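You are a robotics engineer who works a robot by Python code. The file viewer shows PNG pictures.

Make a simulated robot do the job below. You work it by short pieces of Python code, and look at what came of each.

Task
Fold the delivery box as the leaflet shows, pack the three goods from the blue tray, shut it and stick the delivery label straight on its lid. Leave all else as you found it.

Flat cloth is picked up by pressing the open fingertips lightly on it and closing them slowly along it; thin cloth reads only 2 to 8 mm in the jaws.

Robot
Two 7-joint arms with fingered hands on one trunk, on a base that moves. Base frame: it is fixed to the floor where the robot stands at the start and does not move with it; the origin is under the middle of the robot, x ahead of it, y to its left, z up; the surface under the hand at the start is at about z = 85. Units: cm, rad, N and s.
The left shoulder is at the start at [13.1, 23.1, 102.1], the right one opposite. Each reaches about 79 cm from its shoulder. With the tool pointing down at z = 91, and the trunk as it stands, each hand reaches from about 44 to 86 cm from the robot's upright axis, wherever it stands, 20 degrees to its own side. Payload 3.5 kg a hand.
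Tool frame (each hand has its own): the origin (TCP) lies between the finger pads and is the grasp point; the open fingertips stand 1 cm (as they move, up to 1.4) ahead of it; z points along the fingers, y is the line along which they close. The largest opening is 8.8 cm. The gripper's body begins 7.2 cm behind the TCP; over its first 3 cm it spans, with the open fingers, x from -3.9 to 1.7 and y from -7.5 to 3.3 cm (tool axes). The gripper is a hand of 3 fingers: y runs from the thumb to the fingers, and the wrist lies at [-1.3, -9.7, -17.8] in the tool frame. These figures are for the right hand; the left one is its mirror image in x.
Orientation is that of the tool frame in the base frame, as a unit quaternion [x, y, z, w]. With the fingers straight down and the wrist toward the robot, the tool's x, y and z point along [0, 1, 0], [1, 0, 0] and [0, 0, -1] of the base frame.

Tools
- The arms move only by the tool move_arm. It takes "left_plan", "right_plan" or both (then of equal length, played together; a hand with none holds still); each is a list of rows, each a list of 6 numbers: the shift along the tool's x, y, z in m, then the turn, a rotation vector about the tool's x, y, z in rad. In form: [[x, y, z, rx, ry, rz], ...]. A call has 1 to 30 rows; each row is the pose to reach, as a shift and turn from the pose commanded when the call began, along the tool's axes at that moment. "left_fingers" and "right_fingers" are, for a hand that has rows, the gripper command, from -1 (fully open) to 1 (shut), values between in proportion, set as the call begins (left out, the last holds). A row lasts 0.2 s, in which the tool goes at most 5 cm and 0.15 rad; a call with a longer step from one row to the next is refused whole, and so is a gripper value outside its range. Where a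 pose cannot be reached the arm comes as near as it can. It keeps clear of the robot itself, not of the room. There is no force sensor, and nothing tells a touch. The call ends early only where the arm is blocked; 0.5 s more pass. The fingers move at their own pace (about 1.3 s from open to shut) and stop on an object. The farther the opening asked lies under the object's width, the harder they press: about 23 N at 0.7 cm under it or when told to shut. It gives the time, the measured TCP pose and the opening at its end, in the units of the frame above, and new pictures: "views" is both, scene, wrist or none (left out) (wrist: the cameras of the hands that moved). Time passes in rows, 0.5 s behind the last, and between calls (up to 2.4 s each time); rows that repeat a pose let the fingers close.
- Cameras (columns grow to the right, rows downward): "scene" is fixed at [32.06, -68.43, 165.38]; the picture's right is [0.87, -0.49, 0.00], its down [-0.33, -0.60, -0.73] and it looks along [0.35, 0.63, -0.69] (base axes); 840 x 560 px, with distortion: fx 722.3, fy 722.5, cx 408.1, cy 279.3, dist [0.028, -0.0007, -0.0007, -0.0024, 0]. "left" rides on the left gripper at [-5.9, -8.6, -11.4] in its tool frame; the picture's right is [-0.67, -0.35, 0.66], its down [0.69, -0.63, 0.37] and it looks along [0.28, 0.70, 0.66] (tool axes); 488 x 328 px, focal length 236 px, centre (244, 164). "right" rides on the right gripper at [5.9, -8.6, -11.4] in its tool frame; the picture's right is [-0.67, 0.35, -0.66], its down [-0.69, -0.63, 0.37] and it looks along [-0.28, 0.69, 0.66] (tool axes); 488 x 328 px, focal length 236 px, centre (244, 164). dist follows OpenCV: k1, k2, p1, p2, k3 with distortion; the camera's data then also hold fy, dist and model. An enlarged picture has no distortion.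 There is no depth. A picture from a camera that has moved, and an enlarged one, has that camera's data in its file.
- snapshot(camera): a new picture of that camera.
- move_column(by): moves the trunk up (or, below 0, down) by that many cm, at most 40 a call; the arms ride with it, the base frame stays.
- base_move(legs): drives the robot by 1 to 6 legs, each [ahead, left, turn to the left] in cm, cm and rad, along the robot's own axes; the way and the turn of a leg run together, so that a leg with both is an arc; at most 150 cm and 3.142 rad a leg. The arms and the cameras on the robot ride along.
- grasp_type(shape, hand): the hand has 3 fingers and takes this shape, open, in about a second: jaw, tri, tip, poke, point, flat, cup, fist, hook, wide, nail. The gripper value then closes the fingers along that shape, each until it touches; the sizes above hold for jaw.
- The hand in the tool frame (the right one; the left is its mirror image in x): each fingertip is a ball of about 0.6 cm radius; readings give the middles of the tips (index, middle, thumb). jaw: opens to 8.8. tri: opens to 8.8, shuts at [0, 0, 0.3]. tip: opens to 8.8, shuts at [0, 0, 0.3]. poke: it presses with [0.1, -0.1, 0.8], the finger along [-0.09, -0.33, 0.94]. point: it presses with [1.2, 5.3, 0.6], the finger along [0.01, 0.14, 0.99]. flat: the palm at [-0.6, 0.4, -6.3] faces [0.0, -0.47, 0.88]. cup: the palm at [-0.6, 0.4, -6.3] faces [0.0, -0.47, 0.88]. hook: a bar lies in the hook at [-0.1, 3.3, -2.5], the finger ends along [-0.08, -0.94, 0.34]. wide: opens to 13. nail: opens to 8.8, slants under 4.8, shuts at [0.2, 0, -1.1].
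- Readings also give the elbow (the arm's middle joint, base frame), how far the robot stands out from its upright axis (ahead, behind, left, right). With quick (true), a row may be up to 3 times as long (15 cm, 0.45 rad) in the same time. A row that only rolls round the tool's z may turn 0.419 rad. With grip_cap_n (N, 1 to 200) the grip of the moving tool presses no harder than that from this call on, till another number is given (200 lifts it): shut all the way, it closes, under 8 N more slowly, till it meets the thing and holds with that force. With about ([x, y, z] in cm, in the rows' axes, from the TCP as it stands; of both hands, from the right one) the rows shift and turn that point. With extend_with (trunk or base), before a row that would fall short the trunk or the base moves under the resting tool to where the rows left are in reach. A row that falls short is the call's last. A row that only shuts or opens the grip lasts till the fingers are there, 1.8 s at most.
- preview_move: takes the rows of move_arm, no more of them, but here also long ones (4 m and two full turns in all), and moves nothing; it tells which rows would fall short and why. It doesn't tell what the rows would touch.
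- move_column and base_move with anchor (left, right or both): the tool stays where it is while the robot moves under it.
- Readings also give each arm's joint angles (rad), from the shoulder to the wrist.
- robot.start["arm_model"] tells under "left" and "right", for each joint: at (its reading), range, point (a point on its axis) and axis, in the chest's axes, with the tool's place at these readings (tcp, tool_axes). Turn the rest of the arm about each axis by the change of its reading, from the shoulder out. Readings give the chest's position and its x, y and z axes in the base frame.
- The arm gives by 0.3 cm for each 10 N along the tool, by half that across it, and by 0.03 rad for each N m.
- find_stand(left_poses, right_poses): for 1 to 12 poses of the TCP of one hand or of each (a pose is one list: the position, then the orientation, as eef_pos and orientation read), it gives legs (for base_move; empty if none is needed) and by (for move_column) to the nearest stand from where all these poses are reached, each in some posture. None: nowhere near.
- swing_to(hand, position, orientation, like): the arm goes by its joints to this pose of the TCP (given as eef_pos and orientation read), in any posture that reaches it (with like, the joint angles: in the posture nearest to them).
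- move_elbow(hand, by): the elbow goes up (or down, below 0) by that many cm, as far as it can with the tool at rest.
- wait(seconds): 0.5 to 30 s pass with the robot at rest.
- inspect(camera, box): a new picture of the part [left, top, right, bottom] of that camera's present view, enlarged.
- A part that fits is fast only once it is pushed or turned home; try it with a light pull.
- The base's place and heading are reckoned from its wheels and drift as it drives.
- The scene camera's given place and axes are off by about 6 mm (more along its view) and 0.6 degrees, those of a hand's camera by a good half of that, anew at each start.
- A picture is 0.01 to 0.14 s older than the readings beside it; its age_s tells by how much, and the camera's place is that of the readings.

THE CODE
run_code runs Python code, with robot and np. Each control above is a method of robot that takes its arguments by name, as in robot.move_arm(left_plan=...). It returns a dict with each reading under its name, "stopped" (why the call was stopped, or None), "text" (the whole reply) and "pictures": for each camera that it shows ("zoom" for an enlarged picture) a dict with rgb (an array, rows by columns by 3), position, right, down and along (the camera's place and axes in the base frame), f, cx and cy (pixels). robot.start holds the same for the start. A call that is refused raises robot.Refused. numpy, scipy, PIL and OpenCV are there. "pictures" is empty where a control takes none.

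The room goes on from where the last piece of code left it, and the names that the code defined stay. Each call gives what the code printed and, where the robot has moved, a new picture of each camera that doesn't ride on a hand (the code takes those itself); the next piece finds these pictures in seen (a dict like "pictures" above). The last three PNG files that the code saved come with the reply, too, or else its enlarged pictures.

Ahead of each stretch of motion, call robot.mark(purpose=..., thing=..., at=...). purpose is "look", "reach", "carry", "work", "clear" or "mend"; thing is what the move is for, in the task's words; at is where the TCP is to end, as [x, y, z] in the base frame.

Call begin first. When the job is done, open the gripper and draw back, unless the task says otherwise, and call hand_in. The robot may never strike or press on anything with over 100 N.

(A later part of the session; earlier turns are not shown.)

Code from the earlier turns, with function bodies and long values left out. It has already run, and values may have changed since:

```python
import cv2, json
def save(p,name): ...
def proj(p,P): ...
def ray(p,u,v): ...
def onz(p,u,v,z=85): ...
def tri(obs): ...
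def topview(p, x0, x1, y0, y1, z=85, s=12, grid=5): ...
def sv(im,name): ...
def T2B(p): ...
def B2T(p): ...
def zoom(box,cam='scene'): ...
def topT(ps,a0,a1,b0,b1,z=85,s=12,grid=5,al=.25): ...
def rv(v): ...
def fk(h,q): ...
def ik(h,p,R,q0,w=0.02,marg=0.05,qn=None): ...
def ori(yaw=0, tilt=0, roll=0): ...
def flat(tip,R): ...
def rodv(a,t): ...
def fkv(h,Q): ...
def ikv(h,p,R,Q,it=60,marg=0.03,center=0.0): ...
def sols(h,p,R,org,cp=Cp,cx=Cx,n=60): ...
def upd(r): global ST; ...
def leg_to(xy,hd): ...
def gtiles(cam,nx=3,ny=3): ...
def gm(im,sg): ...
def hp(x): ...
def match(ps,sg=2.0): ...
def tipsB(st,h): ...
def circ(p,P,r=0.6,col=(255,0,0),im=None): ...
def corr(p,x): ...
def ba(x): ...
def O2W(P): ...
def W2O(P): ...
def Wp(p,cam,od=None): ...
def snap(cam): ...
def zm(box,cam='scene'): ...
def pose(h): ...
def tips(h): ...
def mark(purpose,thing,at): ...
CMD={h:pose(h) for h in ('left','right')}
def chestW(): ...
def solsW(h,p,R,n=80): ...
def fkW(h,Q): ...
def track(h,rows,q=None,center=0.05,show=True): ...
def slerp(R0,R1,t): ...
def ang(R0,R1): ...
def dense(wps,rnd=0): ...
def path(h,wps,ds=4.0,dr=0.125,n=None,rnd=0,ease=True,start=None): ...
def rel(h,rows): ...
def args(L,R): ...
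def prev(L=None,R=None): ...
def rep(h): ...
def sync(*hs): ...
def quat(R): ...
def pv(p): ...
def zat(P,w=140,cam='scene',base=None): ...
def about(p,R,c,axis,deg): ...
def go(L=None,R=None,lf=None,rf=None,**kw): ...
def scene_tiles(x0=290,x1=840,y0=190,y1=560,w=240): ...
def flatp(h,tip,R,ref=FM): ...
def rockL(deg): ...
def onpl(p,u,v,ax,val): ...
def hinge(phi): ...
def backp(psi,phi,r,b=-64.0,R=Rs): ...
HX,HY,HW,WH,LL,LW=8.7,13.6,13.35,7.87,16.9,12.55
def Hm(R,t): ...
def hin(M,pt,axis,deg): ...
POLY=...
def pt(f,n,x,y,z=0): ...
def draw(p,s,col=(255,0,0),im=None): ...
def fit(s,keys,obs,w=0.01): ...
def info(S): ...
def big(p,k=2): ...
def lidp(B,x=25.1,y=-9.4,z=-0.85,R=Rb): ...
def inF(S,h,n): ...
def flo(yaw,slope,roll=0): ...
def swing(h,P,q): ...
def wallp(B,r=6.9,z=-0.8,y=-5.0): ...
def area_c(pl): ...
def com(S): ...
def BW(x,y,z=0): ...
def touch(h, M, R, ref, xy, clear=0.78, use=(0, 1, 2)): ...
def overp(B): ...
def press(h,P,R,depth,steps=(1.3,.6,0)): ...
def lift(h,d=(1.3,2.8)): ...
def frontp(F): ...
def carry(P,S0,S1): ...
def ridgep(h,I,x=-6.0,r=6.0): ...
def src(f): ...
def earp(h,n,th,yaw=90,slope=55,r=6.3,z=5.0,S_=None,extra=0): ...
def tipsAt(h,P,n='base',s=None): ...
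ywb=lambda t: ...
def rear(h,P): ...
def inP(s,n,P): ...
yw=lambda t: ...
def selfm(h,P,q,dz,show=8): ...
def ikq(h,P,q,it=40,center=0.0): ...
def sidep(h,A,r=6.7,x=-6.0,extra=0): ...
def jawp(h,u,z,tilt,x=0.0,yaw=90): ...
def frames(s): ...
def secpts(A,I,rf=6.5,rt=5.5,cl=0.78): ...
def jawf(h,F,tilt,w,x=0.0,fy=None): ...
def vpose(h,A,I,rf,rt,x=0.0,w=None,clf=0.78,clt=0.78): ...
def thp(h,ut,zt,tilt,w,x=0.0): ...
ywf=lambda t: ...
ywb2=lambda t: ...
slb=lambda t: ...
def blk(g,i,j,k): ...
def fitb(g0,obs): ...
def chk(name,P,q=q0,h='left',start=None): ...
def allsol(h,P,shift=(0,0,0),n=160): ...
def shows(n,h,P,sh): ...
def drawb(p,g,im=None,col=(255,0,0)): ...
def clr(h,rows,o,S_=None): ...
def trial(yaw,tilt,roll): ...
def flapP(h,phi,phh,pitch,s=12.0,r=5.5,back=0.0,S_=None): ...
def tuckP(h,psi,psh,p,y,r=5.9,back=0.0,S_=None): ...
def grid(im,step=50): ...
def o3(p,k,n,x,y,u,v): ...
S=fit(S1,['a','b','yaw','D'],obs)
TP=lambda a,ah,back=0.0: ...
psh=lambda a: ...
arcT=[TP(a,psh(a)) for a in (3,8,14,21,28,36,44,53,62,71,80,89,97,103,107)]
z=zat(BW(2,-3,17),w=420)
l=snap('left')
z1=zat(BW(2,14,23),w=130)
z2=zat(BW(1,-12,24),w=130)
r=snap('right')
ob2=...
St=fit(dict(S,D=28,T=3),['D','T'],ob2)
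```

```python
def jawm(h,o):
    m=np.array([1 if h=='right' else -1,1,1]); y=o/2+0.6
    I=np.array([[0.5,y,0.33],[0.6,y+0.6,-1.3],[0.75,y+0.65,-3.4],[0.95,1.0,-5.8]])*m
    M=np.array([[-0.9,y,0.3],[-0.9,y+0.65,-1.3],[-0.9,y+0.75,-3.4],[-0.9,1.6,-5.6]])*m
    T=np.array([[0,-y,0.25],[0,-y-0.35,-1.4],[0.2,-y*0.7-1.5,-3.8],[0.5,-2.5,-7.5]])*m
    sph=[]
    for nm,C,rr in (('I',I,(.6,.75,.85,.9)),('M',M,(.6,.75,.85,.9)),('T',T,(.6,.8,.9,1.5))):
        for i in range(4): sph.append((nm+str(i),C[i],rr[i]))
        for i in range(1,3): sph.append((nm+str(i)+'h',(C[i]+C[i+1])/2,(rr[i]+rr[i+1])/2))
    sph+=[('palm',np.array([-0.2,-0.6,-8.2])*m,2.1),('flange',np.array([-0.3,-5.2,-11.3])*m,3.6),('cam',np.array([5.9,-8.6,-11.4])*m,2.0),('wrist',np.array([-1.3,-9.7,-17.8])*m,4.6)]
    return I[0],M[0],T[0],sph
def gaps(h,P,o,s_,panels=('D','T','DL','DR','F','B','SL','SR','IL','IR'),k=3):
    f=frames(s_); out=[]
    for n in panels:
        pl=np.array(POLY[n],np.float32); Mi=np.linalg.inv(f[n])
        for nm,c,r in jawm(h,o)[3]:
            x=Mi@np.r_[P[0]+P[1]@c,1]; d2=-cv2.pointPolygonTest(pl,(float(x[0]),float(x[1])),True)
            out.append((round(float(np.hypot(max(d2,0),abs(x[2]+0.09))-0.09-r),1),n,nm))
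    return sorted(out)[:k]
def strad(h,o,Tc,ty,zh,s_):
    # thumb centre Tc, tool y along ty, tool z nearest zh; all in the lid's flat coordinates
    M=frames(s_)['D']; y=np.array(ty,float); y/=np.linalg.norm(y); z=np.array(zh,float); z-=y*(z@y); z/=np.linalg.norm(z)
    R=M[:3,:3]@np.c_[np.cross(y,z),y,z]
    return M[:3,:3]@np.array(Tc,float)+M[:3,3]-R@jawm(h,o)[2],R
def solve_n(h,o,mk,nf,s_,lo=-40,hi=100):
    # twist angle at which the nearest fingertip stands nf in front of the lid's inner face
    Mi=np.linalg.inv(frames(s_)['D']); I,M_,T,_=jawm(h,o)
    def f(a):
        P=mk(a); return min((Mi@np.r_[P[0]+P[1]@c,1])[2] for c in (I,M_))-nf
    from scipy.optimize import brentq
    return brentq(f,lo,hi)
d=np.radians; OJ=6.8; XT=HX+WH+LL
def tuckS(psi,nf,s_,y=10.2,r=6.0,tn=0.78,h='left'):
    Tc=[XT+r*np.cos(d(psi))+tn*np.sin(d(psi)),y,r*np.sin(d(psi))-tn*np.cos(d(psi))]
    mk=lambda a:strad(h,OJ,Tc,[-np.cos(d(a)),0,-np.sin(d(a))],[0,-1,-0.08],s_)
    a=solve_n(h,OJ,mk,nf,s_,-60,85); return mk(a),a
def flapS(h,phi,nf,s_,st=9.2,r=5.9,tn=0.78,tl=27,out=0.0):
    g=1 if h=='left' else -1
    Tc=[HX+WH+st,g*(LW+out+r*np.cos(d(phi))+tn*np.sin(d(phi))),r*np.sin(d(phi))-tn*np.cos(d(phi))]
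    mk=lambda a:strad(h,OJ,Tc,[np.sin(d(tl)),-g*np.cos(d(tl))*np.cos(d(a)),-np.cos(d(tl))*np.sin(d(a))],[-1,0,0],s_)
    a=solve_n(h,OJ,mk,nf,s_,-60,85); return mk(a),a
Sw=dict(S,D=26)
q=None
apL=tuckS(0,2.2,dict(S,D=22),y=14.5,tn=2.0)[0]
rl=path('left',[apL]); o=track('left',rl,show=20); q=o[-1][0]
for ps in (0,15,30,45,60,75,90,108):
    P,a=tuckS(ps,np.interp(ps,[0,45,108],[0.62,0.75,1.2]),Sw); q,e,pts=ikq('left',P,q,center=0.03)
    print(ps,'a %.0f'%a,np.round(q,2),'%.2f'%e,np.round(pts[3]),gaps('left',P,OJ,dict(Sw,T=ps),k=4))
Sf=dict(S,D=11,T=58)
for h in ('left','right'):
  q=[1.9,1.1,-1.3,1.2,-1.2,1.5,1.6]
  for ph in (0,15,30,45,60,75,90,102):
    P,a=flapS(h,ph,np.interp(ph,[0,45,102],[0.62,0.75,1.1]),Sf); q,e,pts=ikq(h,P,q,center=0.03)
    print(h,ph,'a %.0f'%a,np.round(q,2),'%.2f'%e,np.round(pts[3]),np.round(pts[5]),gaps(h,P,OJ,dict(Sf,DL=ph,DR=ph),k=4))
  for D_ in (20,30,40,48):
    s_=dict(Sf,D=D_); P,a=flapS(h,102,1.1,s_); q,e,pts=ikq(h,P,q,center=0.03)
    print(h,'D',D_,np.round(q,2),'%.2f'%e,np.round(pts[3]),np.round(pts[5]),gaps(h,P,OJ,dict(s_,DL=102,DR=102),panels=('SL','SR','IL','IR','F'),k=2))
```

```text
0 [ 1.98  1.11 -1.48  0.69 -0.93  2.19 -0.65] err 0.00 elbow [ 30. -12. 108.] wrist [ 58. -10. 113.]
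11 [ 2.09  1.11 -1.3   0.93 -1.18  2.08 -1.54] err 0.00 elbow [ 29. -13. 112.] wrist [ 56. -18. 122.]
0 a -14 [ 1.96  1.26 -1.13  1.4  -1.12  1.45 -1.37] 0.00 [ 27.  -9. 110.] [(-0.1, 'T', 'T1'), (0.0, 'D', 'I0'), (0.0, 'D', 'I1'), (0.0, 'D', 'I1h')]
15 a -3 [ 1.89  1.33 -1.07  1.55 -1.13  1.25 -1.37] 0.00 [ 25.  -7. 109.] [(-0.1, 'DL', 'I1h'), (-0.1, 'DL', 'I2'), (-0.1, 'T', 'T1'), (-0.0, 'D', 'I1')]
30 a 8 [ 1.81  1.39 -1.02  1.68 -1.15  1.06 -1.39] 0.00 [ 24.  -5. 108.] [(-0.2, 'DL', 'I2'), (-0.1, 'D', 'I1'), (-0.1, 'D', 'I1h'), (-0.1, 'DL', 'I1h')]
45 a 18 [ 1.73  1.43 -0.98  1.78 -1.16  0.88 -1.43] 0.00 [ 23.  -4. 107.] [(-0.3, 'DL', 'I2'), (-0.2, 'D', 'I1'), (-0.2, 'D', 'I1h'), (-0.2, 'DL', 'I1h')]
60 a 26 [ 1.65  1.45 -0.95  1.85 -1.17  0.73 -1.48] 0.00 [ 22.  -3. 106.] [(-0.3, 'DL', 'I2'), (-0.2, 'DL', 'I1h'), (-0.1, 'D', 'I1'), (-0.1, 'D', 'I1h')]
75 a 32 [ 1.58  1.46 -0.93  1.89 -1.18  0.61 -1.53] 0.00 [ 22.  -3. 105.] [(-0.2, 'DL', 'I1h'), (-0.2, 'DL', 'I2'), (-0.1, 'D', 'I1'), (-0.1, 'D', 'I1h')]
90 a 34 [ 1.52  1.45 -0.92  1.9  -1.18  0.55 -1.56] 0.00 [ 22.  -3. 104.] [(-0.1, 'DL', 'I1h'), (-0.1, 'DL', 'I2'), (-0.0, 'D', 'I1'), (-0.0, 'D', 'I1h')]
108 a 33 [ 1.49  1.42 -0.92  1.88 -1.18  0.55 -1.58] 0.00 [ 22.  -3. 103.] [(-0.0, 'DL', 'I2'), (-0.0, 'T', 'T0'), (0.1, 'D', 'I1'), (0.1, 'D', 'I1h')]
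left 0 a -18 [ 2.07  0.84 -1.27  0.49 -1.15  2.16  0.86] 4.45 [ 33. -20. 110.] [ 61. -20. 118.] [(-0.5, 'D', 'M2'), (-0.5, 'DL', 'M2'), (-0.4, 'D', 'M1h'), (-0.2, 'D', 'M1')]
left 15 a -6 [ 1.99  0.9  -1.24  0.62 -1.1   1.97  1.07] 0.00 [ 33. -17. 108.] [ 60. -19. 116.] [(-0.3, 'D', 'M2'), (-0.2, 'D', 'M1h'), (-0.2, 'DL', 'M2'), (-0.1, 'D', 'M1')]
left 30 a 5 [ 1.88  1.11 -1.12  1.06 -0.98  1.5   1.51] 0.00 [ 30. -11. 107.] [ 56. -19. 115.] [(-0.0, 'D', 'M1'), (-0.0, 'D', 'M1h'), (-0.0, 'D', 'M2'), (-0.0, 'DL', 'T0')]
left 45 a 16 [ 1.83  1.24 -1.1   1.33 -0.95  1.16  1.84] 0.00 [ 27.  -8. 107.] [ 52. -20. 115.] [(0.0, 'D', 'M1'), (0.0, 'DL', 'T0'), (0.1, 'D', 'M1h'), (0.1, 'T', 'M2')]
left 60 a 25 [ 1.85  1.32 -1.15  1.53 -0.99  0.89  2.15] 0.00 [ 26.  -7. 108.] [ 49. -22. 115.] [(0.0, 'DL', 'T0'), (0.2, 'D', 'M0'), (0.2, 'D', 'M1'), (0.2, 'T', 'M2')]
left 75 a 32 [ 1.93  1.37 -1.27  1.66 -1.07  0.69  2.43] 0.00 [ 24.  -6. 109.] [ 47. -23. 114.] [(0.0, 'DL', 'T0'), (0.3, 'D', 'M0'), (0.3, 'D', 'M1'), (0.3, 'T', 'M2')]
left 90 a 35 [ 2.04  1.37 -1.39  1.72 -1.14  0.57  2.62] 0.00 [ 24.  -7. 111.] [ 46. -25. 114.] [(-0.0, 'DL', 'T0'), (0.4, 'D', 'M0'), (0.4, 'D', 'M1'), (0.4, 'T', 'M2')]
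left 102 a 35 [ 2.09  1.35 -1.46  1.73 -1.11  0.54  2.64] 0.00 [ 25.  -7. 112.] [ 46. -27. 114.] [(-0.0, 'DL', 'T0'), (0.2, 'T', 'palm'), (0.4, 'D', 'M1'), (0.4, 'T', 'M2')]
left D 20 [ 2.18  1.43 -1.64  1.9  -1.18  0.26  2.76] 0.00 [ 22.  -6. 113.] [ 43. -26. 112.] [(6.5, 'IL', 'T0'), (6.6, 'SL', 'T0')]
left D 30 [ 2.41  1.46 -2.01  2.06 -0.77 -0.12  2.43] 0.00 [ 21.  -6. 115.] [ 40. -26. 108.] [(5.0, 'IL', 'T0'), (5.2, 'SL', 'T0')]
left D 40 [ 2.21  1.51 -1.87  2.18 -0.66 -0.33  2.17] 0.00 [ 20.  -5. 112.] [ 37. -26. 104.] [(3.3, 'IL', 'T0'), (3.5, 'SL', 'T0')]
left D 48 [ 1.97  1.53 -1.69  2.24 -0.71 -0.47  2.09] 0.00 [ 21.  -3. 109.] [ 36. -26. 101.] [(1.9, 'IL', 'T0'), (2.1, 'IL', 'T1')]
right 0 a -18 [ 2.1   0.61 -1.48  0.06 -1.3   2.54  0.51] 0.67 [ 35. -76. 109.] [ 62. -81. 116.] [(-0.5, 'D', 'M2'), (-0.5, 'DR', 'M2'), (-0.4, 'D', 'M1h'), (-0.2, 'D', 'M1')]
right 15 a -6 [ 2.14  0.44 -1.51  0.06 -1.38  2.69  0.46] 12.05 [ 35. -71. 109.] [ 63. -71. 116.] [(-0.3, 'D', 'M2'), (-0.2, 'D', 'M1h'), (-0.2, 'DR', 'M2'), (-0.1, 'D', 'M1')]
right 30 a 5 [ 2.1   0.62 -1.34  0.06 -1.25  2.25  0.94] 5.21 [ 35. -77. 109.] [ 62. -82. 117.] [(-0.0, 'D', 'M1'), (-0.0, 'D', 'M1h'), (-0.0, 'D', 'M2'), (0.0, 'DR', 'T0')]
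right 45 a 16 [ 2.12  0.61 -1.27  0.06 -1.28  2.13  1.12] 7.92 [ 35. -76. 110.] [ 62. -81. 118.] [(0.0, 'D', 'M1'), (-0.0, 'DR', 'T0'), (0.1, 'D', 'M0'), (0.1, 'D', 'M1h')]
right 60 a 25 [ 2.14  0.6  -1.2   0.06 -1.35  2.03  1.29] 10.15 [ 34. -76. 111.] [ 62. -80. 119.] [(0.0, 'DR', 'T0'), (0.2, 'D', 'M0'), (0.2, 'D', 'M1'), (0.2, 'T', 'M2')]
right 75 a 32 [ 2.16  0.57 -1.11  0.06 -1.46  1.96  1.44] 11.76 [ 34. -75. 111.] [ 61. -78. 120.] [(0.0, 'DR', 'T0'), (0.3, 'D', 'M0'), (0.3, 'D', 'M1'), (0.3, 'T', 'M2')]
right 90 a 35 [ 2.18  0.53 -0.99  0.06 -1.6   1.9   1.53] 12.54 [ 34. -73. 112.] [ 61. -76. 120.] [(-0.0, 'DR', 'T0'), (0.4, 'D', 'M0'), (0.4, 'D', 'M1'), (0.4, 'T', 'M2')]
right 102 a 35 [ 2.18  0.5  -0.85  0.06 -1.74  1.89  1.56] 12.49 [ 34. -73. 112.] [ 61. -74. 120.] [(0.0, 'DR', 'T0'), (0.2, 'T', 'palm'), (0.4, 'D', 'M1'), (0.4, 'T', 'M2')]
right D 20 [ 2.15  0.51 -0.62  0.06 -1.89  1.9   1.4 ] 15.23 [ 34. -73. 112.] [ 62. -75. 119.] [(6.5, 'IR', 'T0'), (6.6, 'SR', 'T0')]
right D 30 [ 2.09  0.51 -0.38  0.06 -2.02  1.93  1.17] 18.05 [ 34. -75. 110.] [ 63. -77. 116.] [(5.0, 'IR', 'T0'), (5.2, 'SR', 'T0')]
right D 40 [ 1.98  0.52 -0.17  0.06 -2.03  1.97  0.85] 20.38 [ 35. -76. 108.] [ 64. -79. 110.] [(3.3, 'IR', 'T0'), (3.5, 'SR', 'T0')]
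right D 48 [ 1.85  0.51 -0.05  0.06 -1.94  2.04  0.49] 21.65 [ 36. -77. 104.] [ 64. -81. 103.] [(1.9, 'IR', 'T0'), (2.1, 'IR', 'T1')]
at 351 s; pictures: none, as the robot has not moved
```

```python
def flapS(h,phi,nf,s_,st=9.2,r=5.9,tn=0.78,tl=27,out=0.0,lean=0.3):
    g=1 if h=='left' else -1
    Tc=[HX+WH+st,g*(LW+out+r*np.cos(d(phi))+tn*np.sin(d(phi))),r*np.sin(d(phi))-tn*np.cos(d(phi))]
    mk=lambda a:strad(h,OJ,Tc,[np.sin(d(tl)),-g*np.cos(d(tl))*np.cos(d(a)),-np.cos(d(tl))*np.sin(d(a))],[-1,g*lean*np.sin(d(a)),-lean*np.cos(d(a))],s_)
    a=solve_n(h,OJ,mk,nf,s_,-60,85); return mk(a),a
S22=dict(S,D=22)
waitR=flapS('right',0,2.6,dict(S,D=24),tn=1.2,out=7.5,lean=0.4)[0]
p0,R0_=CMD['right']
wpR=[(p0-R0_[:,2]*5.5+[1.0,0,0.5],R0_),(np.array([52.5,-74,111]),slerp(R0_,waitR[1],0.4)),(waitR[0]+[-1,-2.0,1.5],slerp(R0_,waitR[1],0.9)),waitR]
rowsR=[CMD['right']]*2+path('right',wpR,rnd=1.5,ds=4.0,dr=0.135); print(len(rowsR), np.degrees(ang(R0_,waitR[1])))
oR=track('right',rowsR,show=2)
print([gaps('right',P,OJ,S22,k=1)[0] for P in rowsR])
apL=tuckS(0,2.4,S22,y=15.0,tn=2.2)[0]
rowsL=path('left',[(np.array([56,-28.5,110]),slerp(CMD['left'][1],apL[1],0.55)),apL],rnd=2,n=len(rowsR)); oL=track('left',rowsL,show=6)
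print([gaps('left',P,OJ,S22,k=1)[0] for P in rowsL])
prev(L=rowsL,R=rowsR)
```

```text
17 95.15775420763987
0 [ 1.19  1.01 -0.41  1.75 -0.12  0.34  1.97] err 0.00 elbow [ 27. -95.  92.] wrist [ 47. -79. 105.]
2 [ 1.18  1.07 -0.39  1.73 -0.07  0.4   1.93] err 0.00 elbow [ 26. -96.  93.] wrist [ 47. -81. 105.]
4 [ 1.2   1.18 -0.41  1.57 -0.16  0.76  1.8 ] err 0.00 elbow [ 24. -98.  95.] wrist [ 49. -87. 106.]
6 [ 1.29  1.21 -0.48  1.36 -0.36  1.16  1.61] err 0.00 elbow [ 25. -98.  98.] wrist [ 51. -91. 108.]
8 [ 1.42  1.21 -0.56  1.16 -0.59  1.54  1.37] err 0.00 elbow [ 26. -97. 100.] wrist [ 53. -94. 110.]
10 [ 1.54  1.18 -0.65  1.01 -0.82  1.82  1.09] err 0.00 elbow [ 28. -95. 102.] wrist [ 55. -95. 111.]
12 [ 1.65  1.16 -0.76  0.92 -1.04  2.03  0.79] err 0.00 elbow [ 29. -94. 103.] wrist [ 56. -94. 113.]
14 [ 1.73  1.17 -0.87  0.9  -1.2   2.14  0.52] err 0.00 elbow [ 29. -94. 105.] wrist [ 56. -93. 114.]
16 [ 1.78  1.14 -0.94  0.95 -1.27  2.08  0.44] err 0.00 elbow [ 29. -93. 106.] wrist [ 56. -90. 115.]
[(0.3, 'T', 'I0'), (0.3, 'T', 'I0'), (1.5, 'T', 'I0'), (4.1, 'T', 'I0'), (4.2, 'DR', 'T0'), (4.0, 'DR', 'T0'), (4.0, 'DR', 'T0'), (4.7, 'DR', 'T0'), (5.6, 'DR', 'T0'), (5.8, 'DR', 'T0'), (6.2, 'DR', 'M0'), (5.3, 'DR', 'M0'), (4.5, 'DR', 'M0'), (3.9, 'DR', 'M0'), (3.6, 'DR', 'M0'), (2.7, 'DR', 'M0'), (2.5, 'DR', 'M0')]
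0 [ 1.98  1.1  -1.49  0.66 -0.93  2.22 -0.65] err 0.00 elbow [ 30. -12. 108.] wrist [ 58.  -9. 113.]
6 [ 2.05  1.1  -1.44  0.65 -1.15  2.39 -1.15] err 0.00 elbow [ 30. -13. 110.] wrist [ 57. -10. 117.]
12 [ 2.09  1.1  -1.38  0.77 -1.2   2.29 -1.46] err 0.00 elbow [ 29. -13. 111.] wrist [ 57. -14. 120.]
16 [ 2.1   1.09 -1.33  0.86 -1.2   2.18 -1.58] err 0.00 elbow [ 29. -13. 112.] wrist [ 56. -18. 122.]
[(1.7, 'DL', 'M0'), (1.9, 'DL', 'M0'), (2.1, 'DL', 'M0'), (2.3, 'DL', 'M0'), (2.6, 'DL', 'I0'), (2.6, 'DL', 'I0'), (2.7, 'DL', 'I0'), (2.8, 'DL', 'I0'), (2.9, 'DL', 'I0'), (2.8, 'DL', 'I0'), (2.7, 'DL', 'I0'), (2.5, 'DL', 'I0'), (2.4, 'DL', 'I0'), (2.3, 'DL', 'I0'), (2.2, 'DL', 'I0'), (2.0, 'DL', 'I0'), (2.0, 'DL', 'I0')]
every row is in reach
left fingertips at the last pose, as now bent (base frame): [[63.5, -11.3, 108.2], [62.3, -11.8, 108.7], [65.6, -10.4, 115.4]]
right fingertips at the last pose, as now bent (base frame): [[78.5, -45.8, 102.8], [79.9, -45.4, 103.5], [79.4, -46.6, 102.7]]
at 351 s; pictures: scene
```

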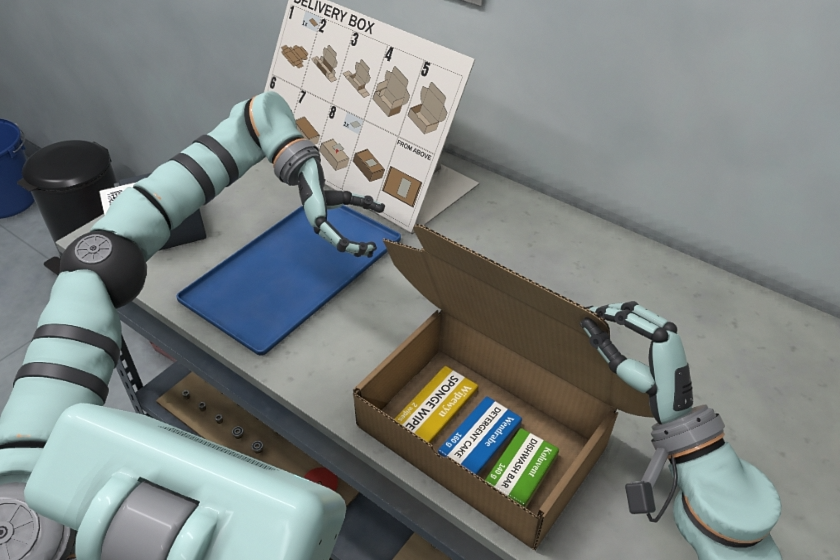

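```python
cOJ=1-2*OJ/8.8
mark('reach','lid tuck',apL[0])
go(L=rowsL,R=rowsR,lf=cOJ,rf=cOJ)
zs=zat(BW(2,0,17),w=420); sv(cv2.resize(draw(zs,S22),None,fx=2,fy=2,interpolation=cv2.INTER_CUBIC),'a.png')
l=snap('left'); sv(cv2.resize(draw(l,S22),None,fx=2,fy=2,interpolation=cv2.INTER_CUBIC),'b.png')
r=snap('right'); sv(cv2.resize(draw(r,S22),None,fx=2,fy=2,interpolation=cv2.INTER_CUBIC),'c.png')
```

```text
left tcp [ 54.31 -35.11 111.99] off [-0.05  0.05  0.15] rot [-0.   0.1  0.1] w 6.92 q [ 2.12  1.13 -1.35  0.92 -1.16  2.13 -1.53] elbow [ 29. -12. 112.]
   tips [[53.28, -35.44, 108.07], [51.93, -35.39, 108.65], [55.84, -35.39, 115.7]] tool [[-0.47, 4.02, 0.38], [0.99, 3.98, 0.27], [-0.04, -4.01, 0.26]]
right tcp [ 54.97 -73.68 103.09] off [ 0.12  0.1  -0.18] rot [-0.2  0.3 -0.2] w 6.87 q [ 1.73  1.14 -0.82  1.   -1.33  2.08  0.5 ] elbow [ 29. -93. 105.]
   tips [[52.06, -70.86, 103.55], [53.04, -70.36, 104.39], [57.69, -76.42, 101.86]] tool [[0.48, 4.04, 0.31], [-0.9, 3.95, 0.28], [0.08, -4.04, 0.26]]
at 355 s; pictures: scene, a.png, b.png, c.png
```

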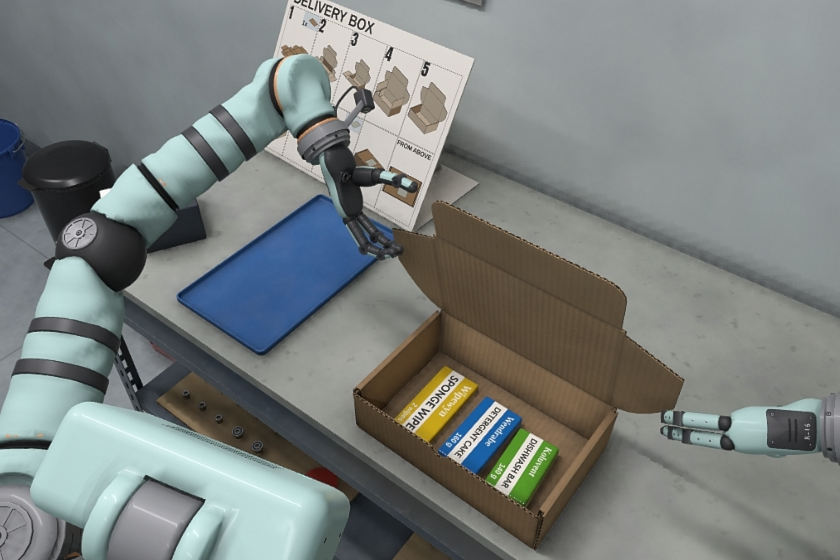

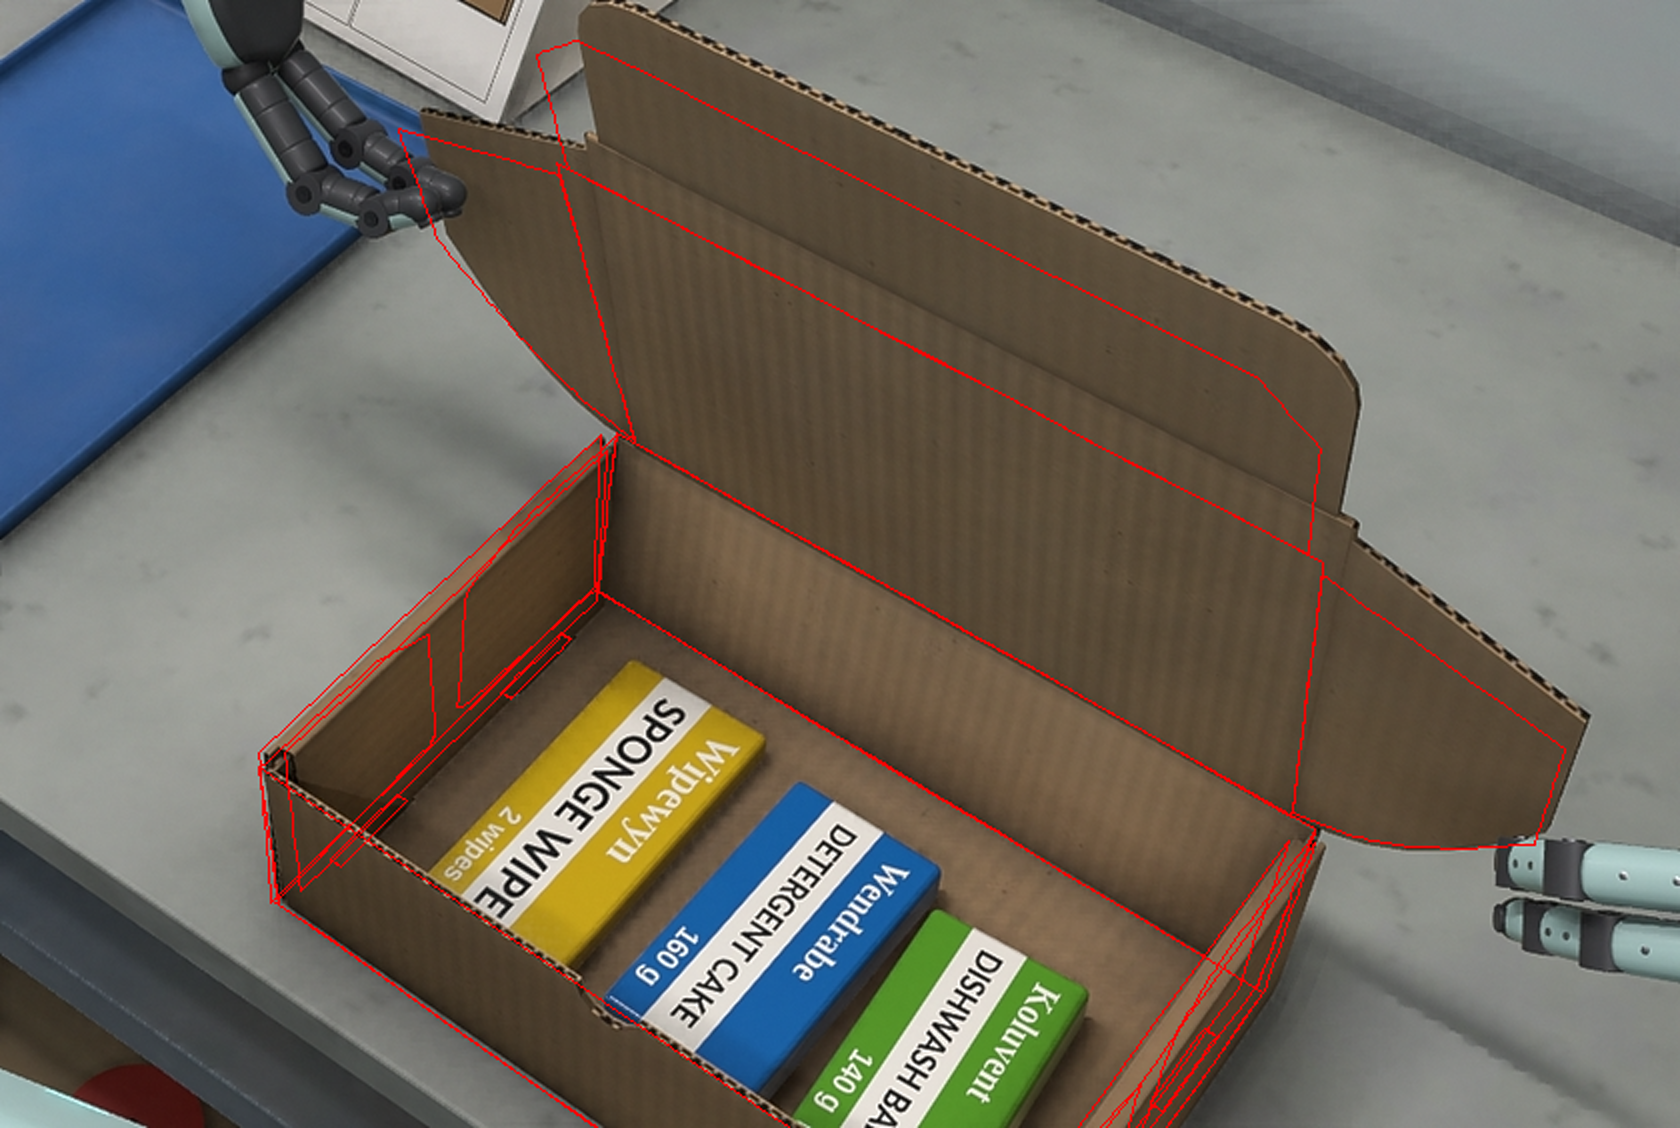

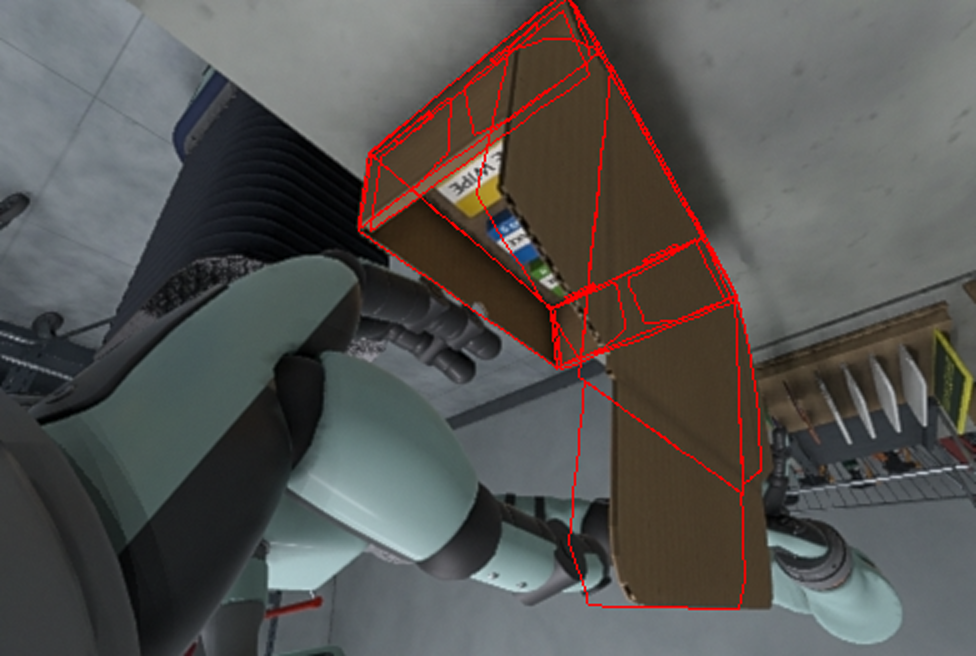

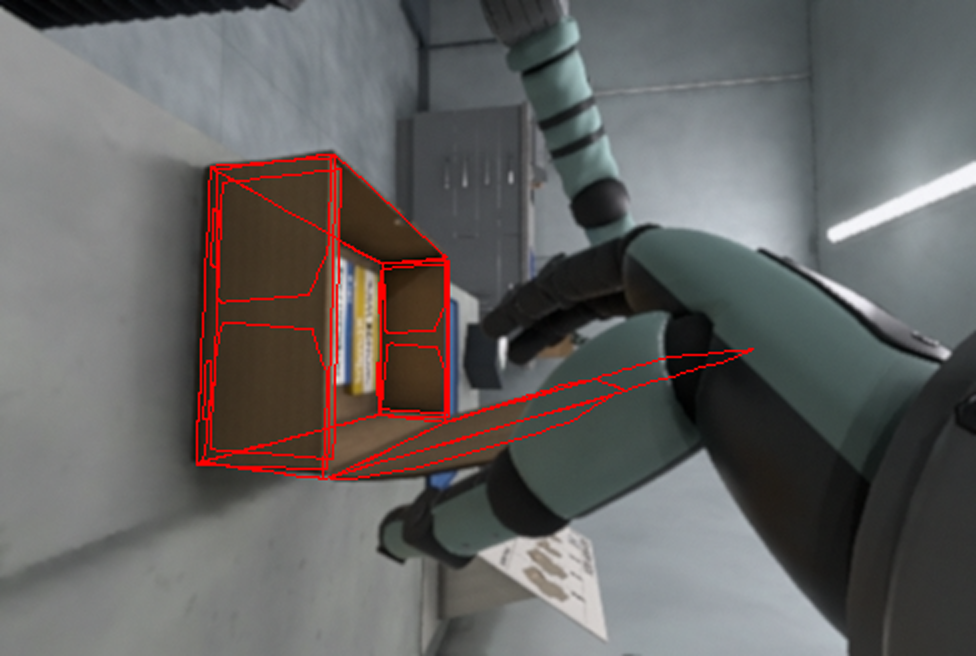

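```python
ob=[o3(zs,2,'DL',30.3,19.55,420,115),o3(zs,2,'D',33.47,12.55,586,136),o3(zs,2,'D',33.47,-12.55,1355,525),o3(zs,2,'DR',30.3,-19.55,1585,721),
    o3(l,2,'DL',30.3,19.55,501,189),o3(l,2,'D',33.47,12.55,612,376),o3(l,2,'T',40.87,10.3,632,600),o3(l,2,'T',40.87,-10.3,769,607)]
Sn=fit(dict(S,D=17,T=1),['D','T'],ob)
print([np.round(inP(Sn,'T',t),2) for t in tips('left')])
Sa=dict(Sn,T=0); Sw=dict(S,D=27)
w1=tuckS(0,2.0,Sa,y=13.3,tn=1.6)[0]; w2=tuckS(0,1.7,Sa,y=10.3,tn=1.3)[0]
rowsA=path('left',[w1,w2],ds=2.0,rnd=1.0)
print([gaps('left',P,OJ,Sn,k=1)[0] for P in rowsA])
def foldT(ps): return tuckS(ps,np.interp(ps,[0,45,108],[0.62,0.8,1.25]),dict(S,D=np.interp(ps,[0,15,108],[24,27,27])))[0]
rowsF=[tuckS(0,1.2,dict(S,D=19.5),y=10.2,tn=0.9)[0],tuckS(0,0.8,dict(S,D=22),y=10.2)[0]]+[foldT(p) for p in (3,10,19,29,40,50)]
rowsF2=[foldT(p) for p in (58,68,79,90,100,107,110)]
o=track('left',rowsA+rowsF+rowsF2,show=3)
prev(L=rowsA+rowsF+rowsF2)
```

```text
{'D': 17.74, 'T': 2.23} res mm [2.6 1.4 1.8 0.4 1.6 0.4 5.1 5.2]
[array([33. , 14.9,  3.7]), array([33.9, 15. ,  4.8]), array([39.7, 15.1, -0.8])]
[(1.7, 'T', 'T0'), (1.1, 'T', 'T0'), (0.8, 'T', 'T0'), (0.7, 'T', 'T1')]
0 [ 2.12  1.08 -1.35  0.86 -1.18  2.13 -1.57] err 0.00 elbow [ 30. -14. 112.] wrist [ 56. -18. 122.]
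3 [ 2.1   1.06 -1.27  0.97 -1.14  1.89 -1.45] err 0.00 elbow [ 30. -14. 112.] wrist [ 56. -22. 122.]
6 [ 1.97  1.26 -1.13  1.39 -1.12  1.45 -1.38] err 0.00 elbow [ 27.  -9. 110.] wrist [ 50. -22. 120.]
9 [ 1.81  1.4  -1.03  1.7  -1.13  1.05 -1.39] err 0.00 elbow [ 24.  -5. 108.] wrist [ 45. -22. 117.]
12 [ 1.66  1.47 -0.96  1.86 -1.15  0.72 -1.47] err 0.00 elbow [ 22.  -3. 106.] wrist [ 43. -22. 113.]
15 [ 1.53  1.46 -0.93  1.92 -1.16  0.53 -1.57] err 0.00 elbow [ 21.  -3. 104.] wrist [ 42. -22. 108.]
18 [ 1.49  1.43 -0.93  1.89 -1.16  0.53 -1.59] err 0.00 elbow [ 22.  -3. 103.] wrist [ 43. -22. 107.]
every row is in reach
left fingertips at the last pose, as now bent (base frame): [[67.5, -14.9, 101.0], [66.7, -15.2, 99.8], [61.1, -17.3, 105.3]]
at 355 s; pictures: scene
```

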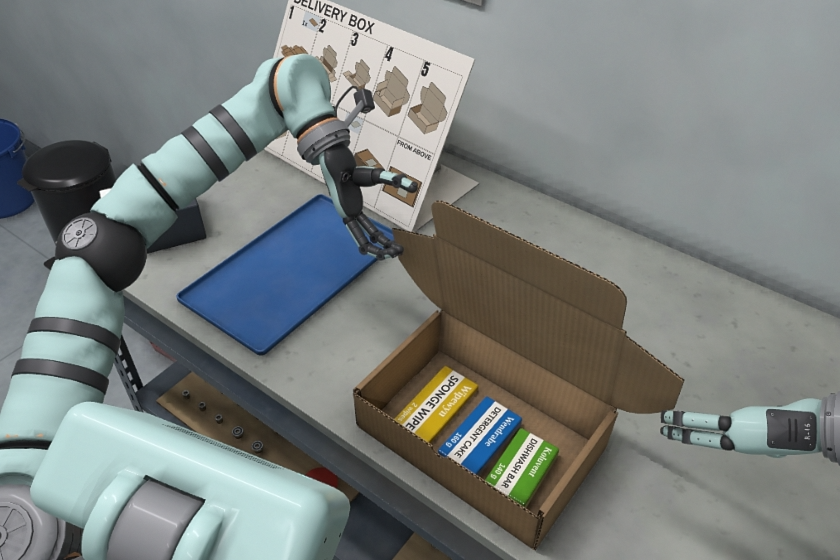

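```python
mark('reach','lid tuck',w2[0])
go(L=rowsA)
print([np.round(inP(Sn,'T',t),2) for t in tips('left')])
mark('work','lid tuck',rowsF2[-1][0])
go(L=rowsF)
St=dict(S,D=27,T=50)
zs=zat(BW(2,0,17),w=420); sv(cv2.resize(draw(zs,St),None,fx=2,fy=2,interpolation=cv2.INTER_CUBIC),'a.png')
l=snap('left'); sv(cv2.resize(draw(l,St),None,fx=2,fy=2,interpolation=cv2.INTER_CUBIC),'b.png')
r=snap('right'); sv(cv2.resize(draw(r,St),None,fx=2,fy=2,interpolation=cv2.INTER_CUBIC),'c.png')
```

```text
left tcp [ 55.59 -39.82 111.81] off [-0.05  0.07  0.07] rot [0.2 0.  0.1] w 6.92 q [ 2.1   1.08 -1.27  1.01 -1.13  1.88 -1.42] elbow [ 30. -13. 112.]
   tips [[55.17, -40.15, 107.78], [53.75, -40.12, 108.14], [56.54, -40.11, 115.71]] tool [[-0.47, 4.02, 0.38], [0.99, 3.98, 0.27], [-0.04, -4.01, 0.26]]
[array([32.2, 10.3,  1.8]), array([32.9, 10.3,  3.1]), array([39.5, 10.3, -1.5])]
left tcp [ 51.31 -39.94 108.25] off [ 0.09 -0.06 -0.06] rot [-0.1  1.1 -0.3] w 6.86 q [ 1.78  1.48 -1.07  1.84 -1.08  0.78 -1.47] elbow [ 21.  -4. 108.]
   tips [[54.32, -40.3, 105.6], [53.2, -40.35, 104.62], [48.52, -40.17, 111.34]] tool [[-0.5, 3.99, 0.3], [0.99, 3.98, 0.27], [0.07, -4.16, 0.31]]
at 359 s; pictures: scene, a.png, b.png, c.png
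```

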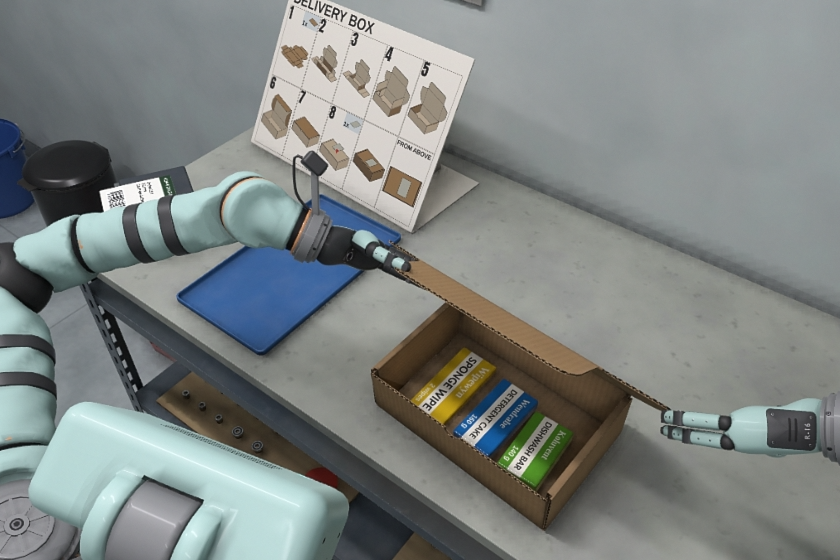

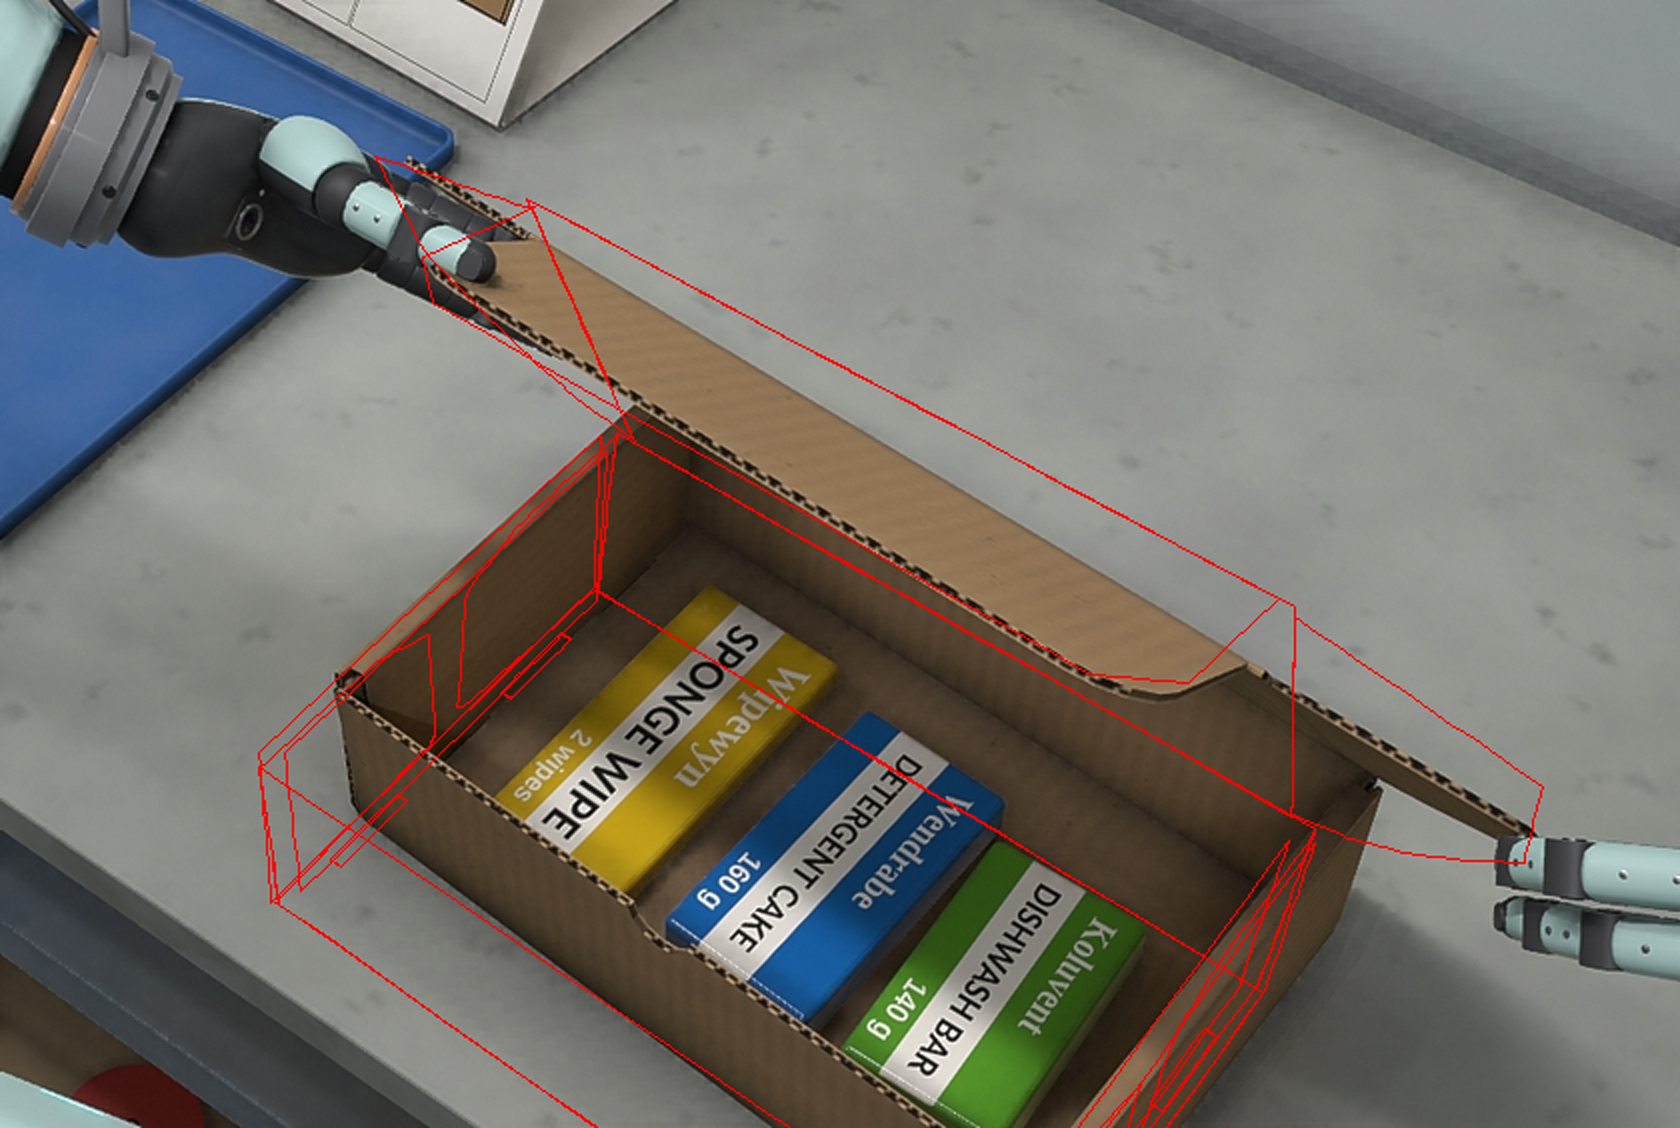

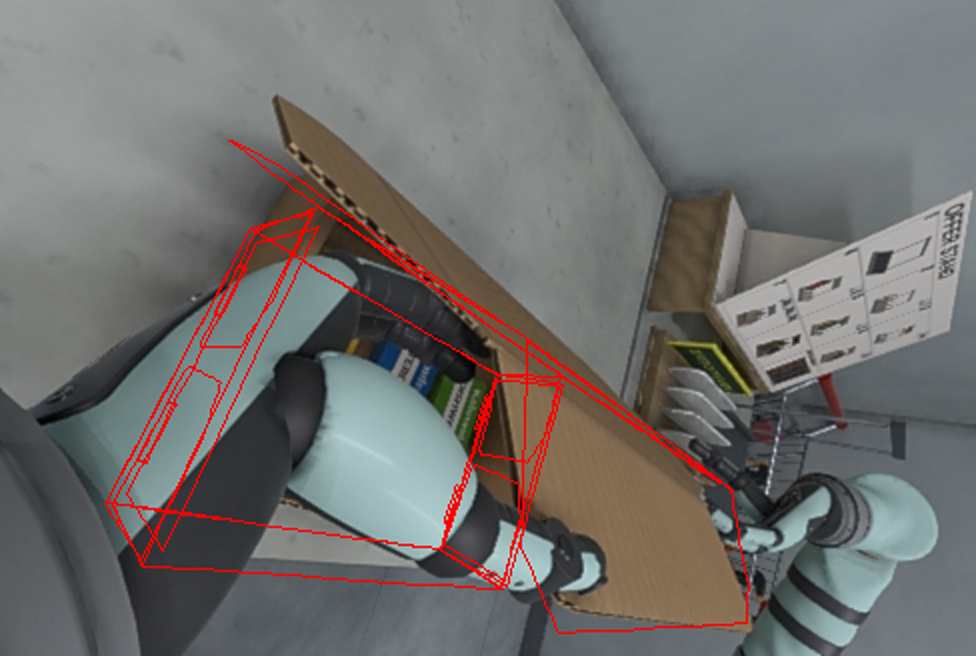

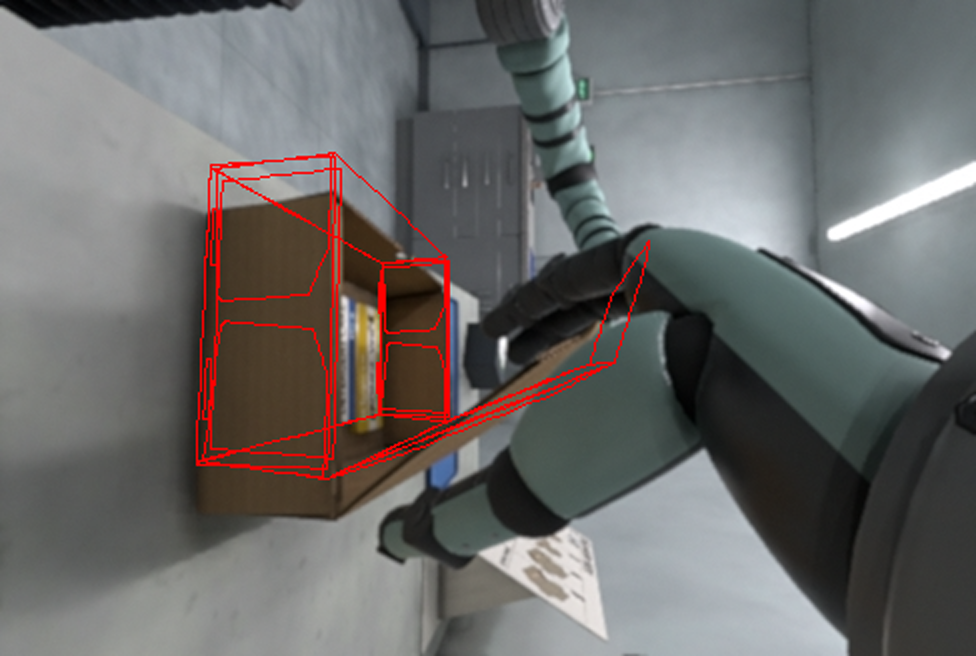

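```python
ob=[o3(zs,2,'F',-16.57,13.35,339,690),o3(zs,2,'F',-8.7,13.35,356,808),o3(zs,2,'SR',8.8,-21.65,1382,786),o3(zs,2,'D',33.47,-12.55,1252,668),o3(zs,2,'DL',30.3,19.55,408,163),o3(zs,2,'DR',30.3,-19.55,1532,835),
    o3(zs,2,'T',40.87,-10.0,1120,690),
    o3(r,2,'SR',-8.8,-21.65,335,193),o3(r,2,'SR',8.8,-21.65,333,518),o3(r,2,'SR',8.8,-13.6,199,510),o3(r,2,'SR',-8.8,-13.6,222,211),
    o3(l,2,'DL',30.3,19.55,287,146),o3(l,2,'DL',23.9,19.55,274,99),o3(l,2,'D',33.47,12.55,493,353),o3(l,2,'T',40.87,10.0,572,607),o3(l,2,'T',40.87,-10.3,750,629)]
St=fit(dict(S,a=54,D=40,T=35),['a','b','yaw','D','T','DL','DR'],ob)
print([np.round(inP(St,'T',t),2) for t in tips('left')],[np.round(inP(St,'D',t),2) for t in tips('left')])
print([np.round(inP(St,'DR',t),2) for t in tips('right')])
sv(cv2.resize(draw(zs,St),None,fx=2,fy=2,interpolation=cv2.INTER_CUBIC),'a.png')
sv(cv2.resize(draw(l,St),None,fx=2,fy=2,interpolation=cv2.INTER_CUBIC),'b.png')
```

```text
{'a': 53.69, 'b': -50.65, 'yaw': -3.59, 'D': 41.46, 'T': 17.7, 'DL': -5.48, 'DR': -3.95} res mm [ 3.1  9.5  5.9  7.1  2.9  0.3 10.8  3.6  6.1  7.1  7.4  0.6  1.5  8.1  1.2  2.7]
[array([32.4, 10.4,  0.4]), array([32.7, 10.2,  1.9]), array([40.4, 10.1, -0.8])] [array([32.3, 10.4,  0.1]), array([32.2, 10.2,  1.6]), array([40.4, 10.1,  1.3])]
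[array([ 30.8, -20.1,   2.1]), array([ 30.9, -19.7,   0.8]), array([ 25.9, -25.6,  -1.4])]
at 359 s; pictures: a.png, b.png
```

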